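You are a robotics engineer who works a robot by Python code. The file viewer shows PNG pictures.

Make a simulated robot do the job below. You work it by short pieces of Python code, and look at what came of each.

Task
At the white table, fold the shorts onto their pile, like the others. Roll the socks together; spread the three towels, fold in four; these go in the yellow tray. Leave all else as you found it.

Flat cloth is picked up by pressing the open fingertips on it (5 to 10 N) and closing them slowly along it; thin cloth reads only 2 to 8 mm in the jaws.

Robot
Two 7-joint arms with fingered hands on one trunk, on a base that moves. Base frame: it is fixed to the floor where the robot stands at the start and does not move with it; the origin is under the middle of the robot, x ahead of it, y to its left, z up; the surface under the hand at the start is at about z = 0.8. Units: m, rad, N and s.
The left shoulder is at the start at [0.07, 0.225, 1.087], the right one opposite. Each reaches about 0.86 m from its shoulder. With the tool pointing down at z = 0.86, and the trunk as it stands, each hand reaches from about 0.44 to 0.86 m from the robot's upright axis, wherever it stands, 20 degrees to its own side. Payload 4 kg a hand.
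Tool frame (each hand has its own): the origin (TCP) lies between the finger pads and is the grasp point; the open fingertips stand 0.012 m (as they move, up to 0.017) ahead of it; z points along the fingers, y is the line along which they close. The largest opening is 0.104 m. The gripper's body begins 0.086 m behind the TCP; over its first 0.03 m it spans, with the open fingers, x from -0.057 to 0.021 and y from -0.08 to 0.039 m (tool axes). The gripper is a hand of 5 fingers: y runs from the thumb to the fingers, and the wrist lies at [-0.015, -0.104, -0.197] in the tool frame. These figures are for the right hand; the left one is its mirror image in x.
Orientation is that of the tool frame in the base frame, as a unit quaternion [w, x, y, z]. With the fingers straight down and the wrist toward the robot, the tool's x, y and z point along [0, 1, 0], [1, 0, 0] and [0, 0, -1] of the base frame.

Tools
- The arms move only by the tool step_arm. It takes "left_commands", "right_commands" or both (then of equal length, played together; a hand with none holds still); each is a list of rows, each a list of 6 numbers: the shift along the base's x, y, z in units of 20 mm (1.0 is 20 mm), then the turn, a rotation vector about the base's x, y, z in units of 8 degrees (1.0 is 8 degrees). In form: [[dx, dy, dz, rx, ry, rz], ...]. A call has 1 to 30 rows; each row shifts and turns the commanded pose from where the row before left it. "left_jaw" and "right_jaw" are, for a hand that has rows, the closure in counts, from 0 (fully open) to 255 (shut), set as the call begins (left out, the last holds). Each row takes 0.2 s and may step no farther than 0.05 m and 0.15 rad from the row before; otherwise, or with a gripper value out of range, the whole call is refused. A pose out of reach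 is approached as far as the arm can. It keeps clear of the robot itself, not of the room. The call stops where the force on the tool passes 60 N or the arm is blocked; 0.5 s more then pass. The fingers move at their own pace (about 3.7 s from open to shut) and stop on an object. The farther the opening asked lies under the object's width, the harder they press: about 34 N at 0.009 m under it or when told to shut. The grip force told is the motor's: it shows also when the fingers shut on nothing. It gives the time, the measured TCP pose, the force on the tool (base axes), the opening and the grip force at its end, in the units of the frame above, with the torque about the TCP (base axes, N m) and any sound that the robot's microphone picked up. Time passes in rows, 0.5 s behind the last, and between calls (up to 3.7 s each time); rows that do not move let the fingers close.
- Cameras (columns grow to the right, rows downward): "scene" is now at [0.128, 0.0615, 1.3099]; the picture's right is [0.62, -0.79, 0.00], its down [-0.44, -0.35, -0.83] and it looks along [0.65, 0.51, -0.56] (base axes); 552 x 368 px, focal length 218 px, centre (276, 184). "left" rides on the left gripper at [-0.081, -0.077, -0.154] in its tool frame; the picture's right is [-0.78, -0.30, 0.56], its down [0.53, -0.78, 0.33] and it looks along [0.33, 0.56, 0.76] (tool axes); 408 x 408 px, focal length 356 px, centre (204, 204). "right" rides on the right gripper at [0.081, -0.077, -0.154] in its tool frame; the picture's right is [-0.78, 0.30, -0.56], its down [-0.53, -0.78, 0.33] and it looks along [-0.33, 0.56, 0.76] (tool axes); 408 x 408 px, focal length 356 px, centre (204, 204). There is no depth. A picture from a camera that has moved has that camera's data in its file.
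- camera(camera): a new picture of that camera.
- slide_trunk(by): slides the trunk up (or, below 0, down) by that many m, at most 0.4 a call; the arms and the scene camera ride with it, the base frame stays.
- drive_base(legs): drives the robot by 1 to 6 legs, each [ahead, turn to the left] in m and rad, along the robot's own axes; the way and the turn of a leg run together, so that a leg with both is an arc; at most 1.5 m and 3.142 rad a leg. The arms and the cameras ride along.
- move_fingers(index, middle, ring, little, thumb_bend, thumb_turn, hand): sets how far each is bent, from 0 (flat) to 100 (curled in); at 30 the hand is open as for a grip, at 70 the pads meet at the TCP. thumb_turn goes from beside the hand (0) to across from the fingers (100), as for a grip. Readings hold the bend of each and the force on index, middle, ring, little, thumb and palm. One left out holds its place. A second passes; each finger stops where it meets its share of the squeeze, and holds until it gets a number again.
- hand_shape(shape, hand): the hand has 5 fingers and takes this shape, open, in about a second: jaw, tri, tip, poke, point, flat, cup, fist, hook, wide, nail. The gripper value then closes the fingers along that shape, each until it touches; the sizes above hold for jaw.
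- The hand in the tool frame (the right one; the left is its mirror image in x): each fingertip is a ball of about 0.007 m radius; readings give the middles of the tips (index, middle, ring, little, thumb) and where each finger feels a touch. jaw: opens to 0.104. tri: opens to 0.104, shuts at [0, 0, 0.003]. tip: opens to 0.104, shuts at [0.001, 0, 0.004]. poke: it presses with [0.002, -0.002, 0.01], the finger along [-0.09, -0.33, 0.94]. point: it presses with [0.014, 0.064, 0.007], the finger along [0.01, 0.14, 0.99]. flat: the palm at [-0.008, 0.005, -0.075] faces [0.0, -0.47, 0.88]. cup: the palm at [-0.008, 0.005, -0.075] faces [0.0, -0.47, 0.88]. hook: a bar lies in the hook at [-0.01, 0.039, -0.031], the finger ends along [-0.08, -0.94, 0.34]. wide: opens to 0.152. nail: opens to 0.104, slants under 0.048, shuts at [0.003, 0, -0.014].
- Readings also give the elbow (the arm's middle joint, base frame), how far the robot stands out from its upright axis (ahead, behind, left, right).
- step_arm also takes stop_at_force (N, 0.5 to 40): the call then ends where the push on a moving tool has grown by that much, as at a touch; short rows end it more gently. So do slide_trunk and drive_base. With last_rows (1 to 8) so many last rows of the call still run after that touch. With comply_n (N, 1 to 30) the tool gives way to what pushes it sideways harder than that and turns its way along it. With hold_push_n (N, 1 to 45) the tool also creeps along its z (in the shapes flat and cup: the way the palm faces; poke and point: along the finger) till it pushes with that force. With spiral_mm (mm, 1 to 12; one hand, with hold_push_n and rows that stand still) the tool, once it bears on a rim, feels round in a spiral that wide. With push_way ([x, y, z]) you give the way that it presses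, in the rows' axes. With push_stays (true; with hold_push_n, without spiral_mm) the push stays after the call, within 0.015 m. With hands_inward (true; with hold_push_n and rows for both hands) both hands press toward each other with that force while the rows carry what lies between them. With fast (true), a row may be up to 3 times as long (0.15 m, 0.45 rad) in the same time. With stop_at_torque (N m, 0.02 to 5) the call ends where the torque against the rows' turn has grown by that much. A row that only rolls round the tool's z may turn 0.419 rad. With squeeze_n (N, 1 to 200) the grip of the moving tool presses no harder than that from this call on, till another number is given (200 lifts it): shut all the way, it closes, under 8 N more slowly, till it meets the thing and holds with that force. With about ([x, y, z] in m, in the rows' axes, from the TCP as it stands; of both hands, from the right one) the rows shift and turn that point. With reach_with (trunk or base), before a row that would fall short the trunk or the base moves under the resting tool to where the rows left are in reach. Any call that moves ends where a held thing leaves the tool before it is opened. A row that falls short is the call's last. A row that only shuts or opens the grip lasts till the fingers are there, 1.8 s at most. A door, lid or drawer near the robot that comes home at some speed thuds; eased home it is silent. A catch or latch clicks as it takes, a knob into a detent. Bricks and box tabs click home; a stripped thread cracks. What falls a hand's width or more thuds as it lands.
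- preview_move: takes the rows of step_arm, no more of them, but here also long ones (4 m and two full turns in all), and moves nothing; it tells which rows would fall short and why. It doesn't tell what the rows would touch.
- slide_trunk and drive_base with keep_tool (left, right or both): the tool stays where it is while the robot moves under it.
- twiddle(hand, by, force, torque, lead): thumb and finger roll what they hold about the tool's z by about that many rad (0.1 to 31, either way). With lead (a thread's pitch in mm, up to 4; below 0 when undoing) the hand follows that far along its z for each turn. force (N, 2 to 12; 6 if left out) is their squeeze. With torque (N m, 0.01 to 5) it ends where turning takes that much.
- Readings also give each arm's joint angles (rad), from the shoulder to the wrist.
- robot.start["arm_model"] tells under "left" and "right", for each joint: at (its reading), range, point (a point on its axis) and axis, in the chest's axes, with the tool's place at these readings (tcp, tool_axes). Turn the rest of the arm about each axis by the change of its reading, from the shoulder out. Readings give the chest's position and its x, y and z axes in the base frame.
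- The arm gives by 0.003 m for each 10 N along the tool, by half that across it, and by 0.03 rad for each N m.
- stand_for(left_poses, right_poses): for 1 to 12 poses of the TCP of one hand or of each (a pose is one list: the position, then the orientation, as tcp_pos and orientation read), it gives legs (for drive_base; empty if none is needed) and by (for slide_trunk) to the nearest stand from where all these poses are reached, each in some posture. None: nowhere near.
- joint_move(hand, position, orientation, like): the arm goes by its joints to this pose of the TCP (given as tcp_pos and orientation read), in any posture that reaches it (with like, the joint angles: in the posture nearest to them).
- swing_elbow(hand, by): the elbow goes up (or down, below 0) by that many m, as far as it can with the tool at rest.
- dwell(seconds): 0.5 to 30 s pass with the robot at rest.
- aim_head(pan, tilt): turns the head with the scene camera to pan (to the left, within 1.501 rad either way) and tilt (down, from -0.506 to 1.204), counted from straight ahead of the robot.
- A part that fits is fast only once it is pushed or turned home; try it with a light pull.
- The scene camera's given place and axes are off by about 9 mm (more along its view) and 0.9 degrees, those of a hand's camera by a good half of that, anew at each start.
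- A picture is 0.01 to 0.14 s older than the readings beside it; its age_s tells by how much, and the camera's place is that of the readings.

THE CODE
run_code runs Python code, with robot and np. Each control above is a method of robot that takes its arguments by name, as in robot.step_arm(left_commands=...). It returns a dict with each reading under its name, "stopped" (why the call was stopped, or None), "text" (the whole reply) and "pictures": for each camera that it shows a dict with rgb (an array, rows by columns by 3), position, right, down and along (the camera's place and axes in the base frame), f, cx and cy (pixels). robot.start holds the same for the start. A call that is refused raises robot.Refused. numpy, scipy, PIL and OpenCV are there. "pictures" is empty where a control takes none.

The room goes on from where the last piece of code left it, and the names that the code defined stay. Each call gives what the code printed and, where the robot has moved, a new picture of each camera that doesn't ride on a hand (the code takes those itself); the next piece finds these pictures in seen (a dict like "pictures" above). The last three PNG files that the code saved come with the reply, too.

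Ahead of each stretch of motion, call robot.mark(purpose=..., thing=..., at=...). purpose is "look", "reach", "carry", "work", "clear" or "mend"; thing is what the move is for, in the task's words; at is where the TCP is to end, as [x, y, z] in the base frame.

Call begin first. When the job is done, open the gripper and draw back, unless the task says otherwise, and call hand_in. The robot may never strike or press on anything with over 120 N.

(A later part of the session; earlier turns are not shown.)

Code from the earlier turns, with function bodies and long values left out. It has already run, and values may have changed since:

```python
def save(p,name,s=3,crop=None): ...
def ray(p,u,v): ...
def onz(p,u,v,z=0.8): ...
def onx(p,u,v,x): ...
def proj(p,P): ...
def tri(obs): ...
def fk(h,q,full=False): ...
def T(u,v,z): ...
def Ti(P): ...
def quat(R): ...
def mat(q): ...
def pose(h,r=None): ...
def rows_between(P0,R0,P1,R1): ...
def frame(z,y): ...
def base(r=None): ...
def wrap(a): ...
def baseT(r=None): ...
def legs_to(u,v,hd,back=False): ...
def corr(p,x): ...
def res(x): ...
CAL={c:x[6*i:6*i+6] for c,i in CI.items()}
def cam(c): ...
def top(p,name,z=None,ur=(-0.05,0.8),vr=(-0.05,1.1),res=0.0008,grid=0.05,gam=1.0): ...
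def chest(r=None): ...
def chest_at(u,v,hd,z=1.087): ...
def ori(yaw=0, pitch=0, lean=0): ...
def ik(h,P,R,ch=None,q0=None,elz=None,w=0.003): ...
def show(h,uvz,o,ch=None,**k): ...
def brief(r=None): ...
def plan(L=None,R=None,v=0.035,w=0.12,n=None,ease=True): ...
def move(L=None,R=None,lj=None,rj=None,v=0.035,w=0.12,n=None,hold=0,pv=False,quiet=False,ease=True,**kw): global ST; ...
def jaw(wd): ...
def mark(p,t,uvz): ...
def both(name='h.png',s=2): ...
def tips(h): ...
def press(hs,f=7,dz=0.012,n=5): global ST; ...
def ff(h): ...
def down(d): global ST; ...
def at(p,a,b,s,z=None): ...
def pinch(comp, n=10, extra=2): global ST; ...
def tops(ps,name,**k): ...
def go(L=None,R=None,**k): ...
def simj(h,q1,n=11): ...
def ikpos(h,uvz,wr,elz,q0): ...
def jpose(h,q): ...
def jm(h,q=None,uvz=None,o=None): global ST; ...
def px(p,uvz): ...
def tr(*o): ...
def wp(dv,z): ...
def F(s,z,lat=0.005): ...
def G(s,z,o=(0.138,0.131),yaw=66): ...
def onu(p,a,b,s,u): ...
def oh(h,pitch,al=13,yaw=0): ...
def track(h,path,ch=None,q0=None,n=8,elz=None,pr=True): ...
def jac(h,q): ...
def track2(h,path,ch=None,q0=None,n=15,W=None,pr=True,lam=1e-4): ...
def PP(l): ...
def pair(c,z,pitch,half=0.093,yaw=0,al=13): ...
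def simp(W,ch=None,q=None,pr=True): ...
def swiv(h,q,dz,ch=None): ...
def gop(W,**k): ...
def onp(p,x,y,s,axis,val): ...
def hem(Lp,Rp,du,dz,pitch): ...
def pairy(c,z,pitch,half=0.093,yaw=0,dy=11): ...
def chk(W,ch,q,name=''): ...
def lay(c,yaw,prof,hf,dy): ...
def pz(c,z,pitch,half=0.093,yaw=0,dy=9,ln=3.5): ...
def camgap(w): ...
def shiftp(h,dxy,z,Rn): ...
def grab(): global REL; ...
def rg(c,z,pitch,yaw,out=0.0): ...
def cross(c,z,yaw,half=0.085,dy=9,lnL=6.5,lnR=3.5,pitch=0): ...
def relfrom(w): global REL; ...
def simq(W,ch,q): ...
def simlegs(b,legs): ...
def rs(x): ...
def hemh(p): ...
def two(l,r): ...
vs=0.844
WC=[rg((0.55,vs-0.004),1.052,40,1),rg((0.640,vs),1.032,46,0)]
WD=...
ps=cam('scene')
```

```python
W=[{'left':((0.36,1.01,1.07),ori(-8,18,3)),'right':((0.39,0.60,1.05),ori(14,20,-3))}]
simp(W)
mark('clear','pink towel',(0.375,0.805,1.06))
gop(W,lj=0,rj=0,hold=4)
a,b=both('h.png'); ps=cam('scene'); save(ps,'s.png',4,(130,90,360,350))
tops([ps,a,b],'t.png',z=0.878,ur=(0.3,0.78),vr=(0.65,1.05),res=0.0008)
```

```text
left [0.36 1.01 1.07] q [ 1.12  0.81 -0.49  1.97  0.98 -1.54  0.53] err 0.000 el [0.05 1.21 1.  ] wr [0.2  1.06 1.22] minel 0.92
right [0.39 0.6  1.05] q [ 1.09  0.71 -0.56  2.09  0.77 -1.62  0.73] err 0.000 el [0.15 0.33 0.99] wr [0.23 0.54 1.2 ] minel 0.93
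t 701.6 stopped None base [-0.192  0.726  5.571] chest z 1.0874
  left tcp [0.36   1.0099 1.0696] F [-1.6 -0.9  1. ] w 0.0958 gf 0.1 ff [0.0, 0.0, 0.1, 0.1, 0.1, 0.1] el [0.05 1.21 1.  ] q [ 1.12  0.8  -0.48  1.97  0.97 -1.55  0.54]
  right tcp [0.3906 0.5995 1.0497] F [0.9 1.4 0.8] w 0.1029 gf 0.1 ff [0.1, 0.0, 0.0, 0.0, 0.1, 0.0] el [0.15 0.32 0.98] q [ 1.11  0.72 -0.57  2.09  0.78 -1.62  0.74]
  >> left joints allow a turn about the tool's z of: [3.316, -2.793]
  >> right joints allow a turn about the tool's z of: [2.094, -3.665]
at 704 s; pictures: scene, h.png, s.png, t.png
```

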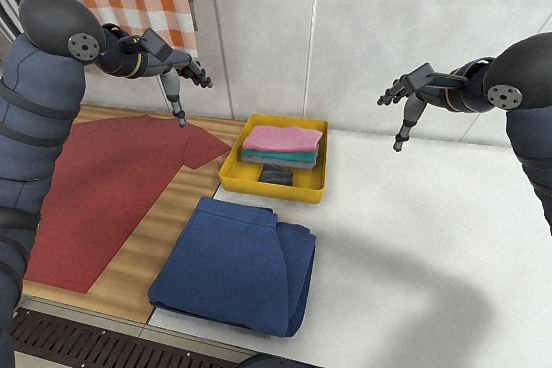

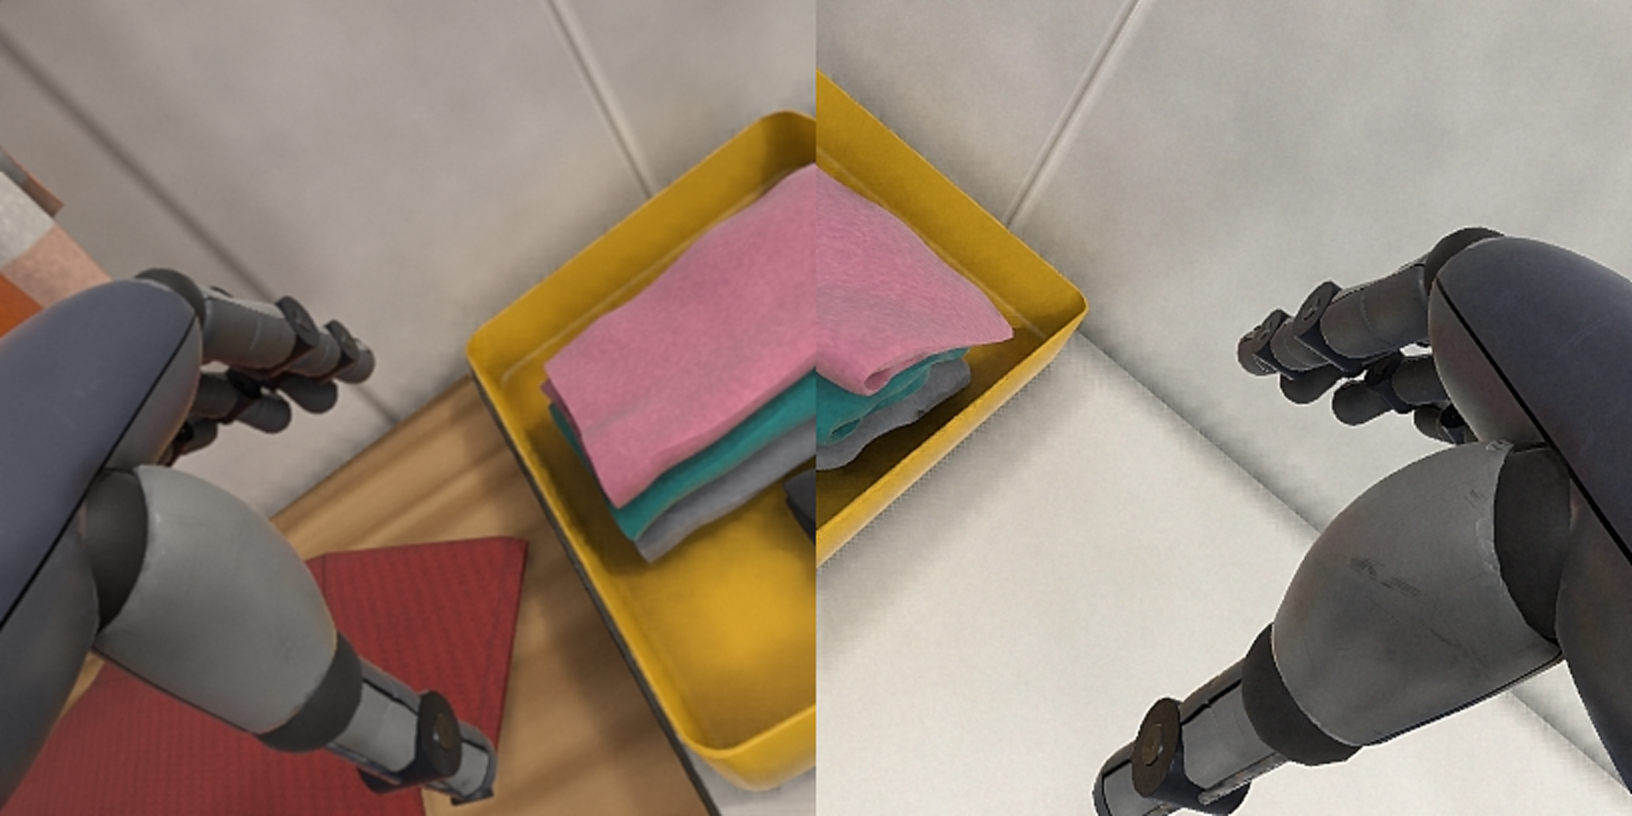

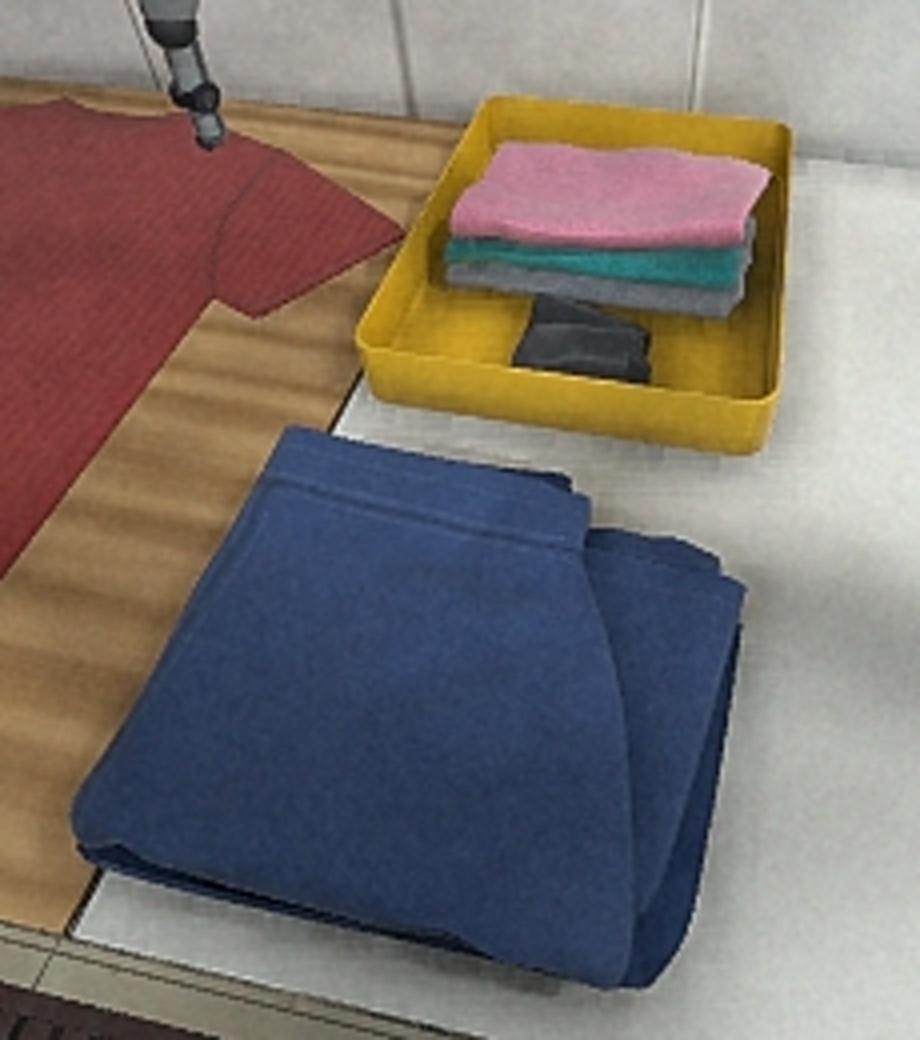

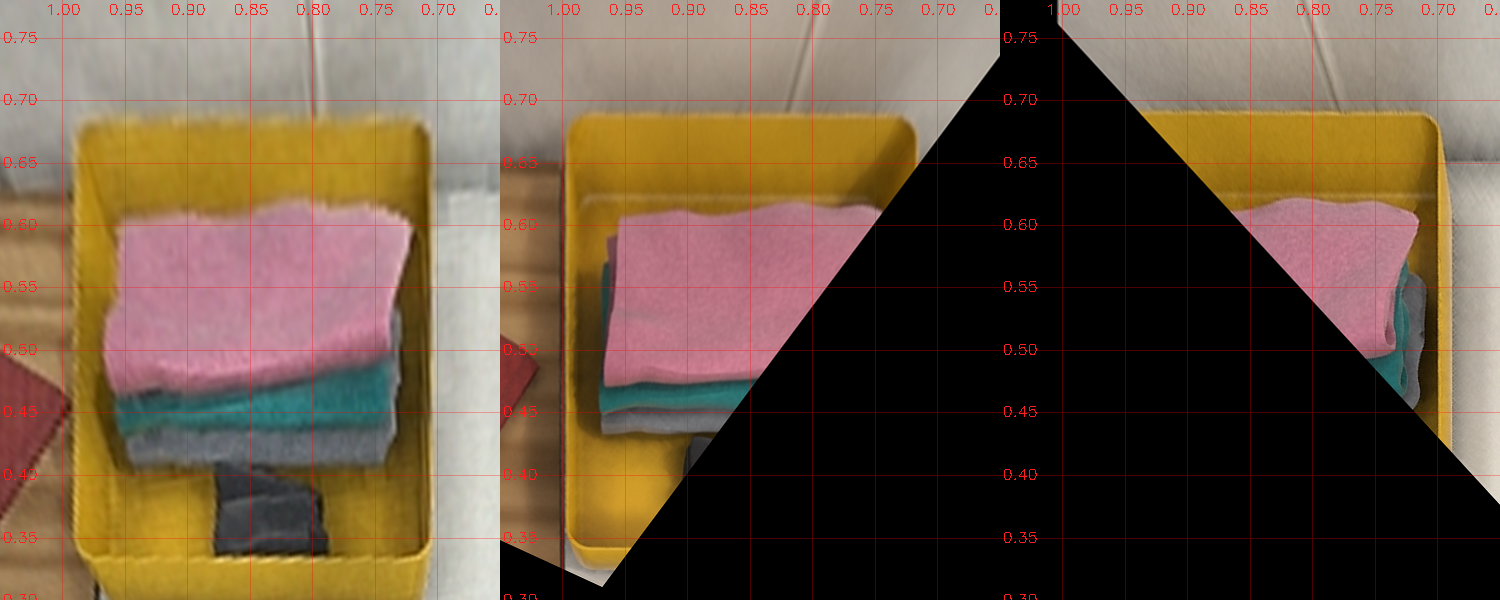

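```python
p0=corr(robot.start['pictures']['scene'],CAL['scene'])
save(p0,'s0.png',2)
tops([p0,ps],'t.png',z=0.803,ur=(-0.05,0.8),vr=(0.3,1.5),res=0.0015,grid=0.1)
save(ps,'s.png',10,(235,140,325,205))
```

```text
at 704 s; pictures: s0.png, t.png, s.png
```

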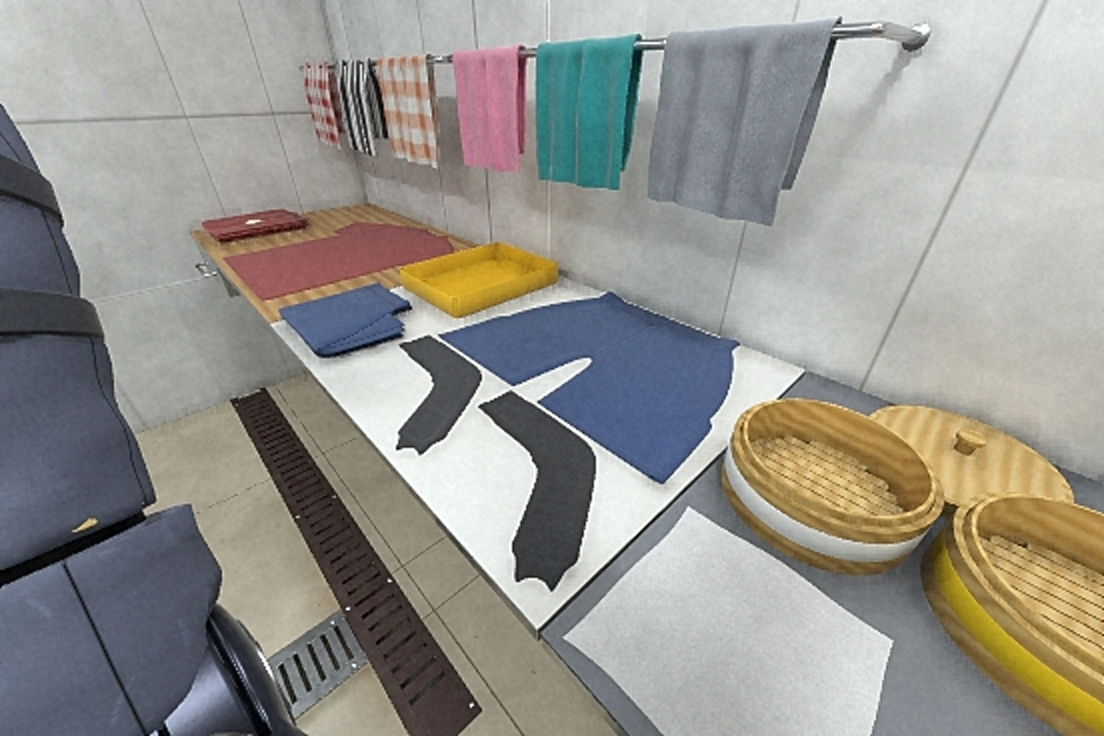

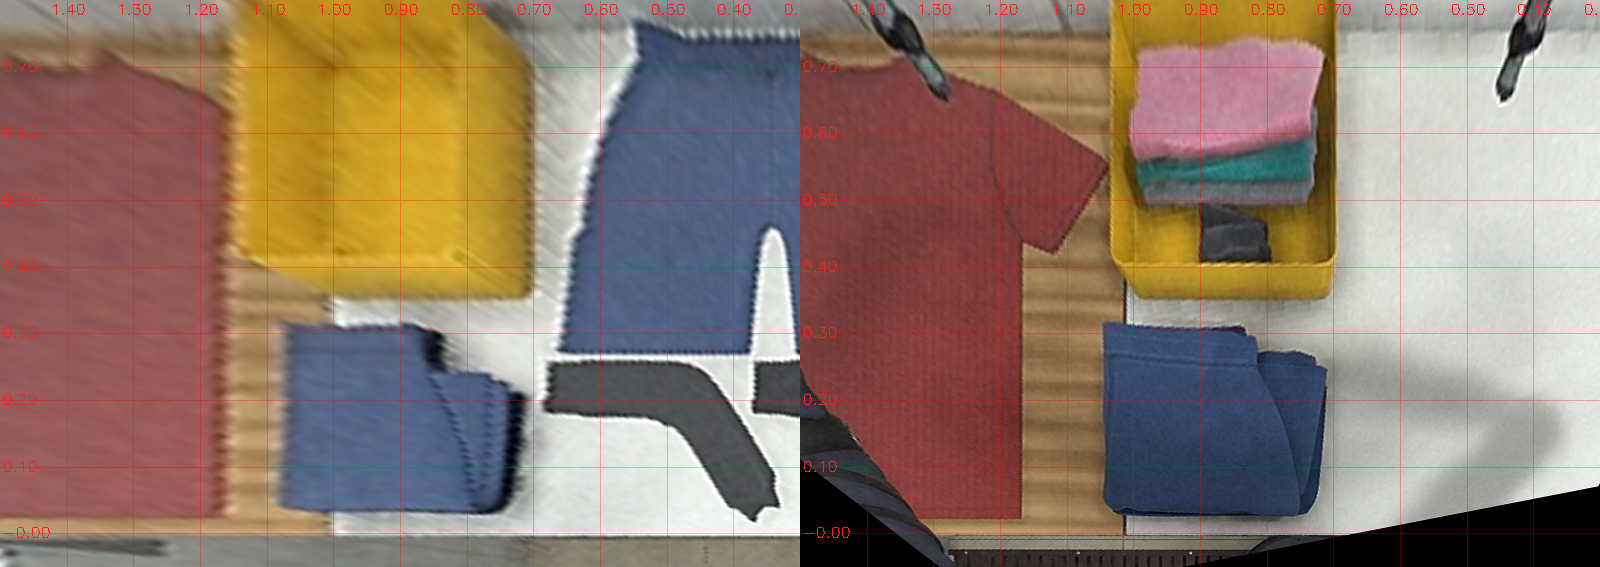

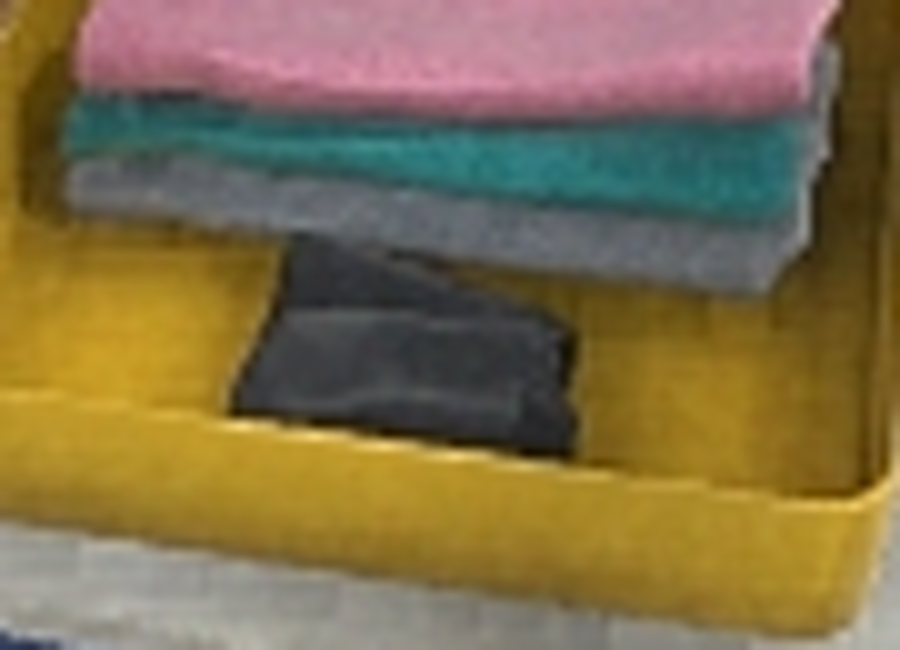

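Request:
hand_in()

```text
Handed in.
```

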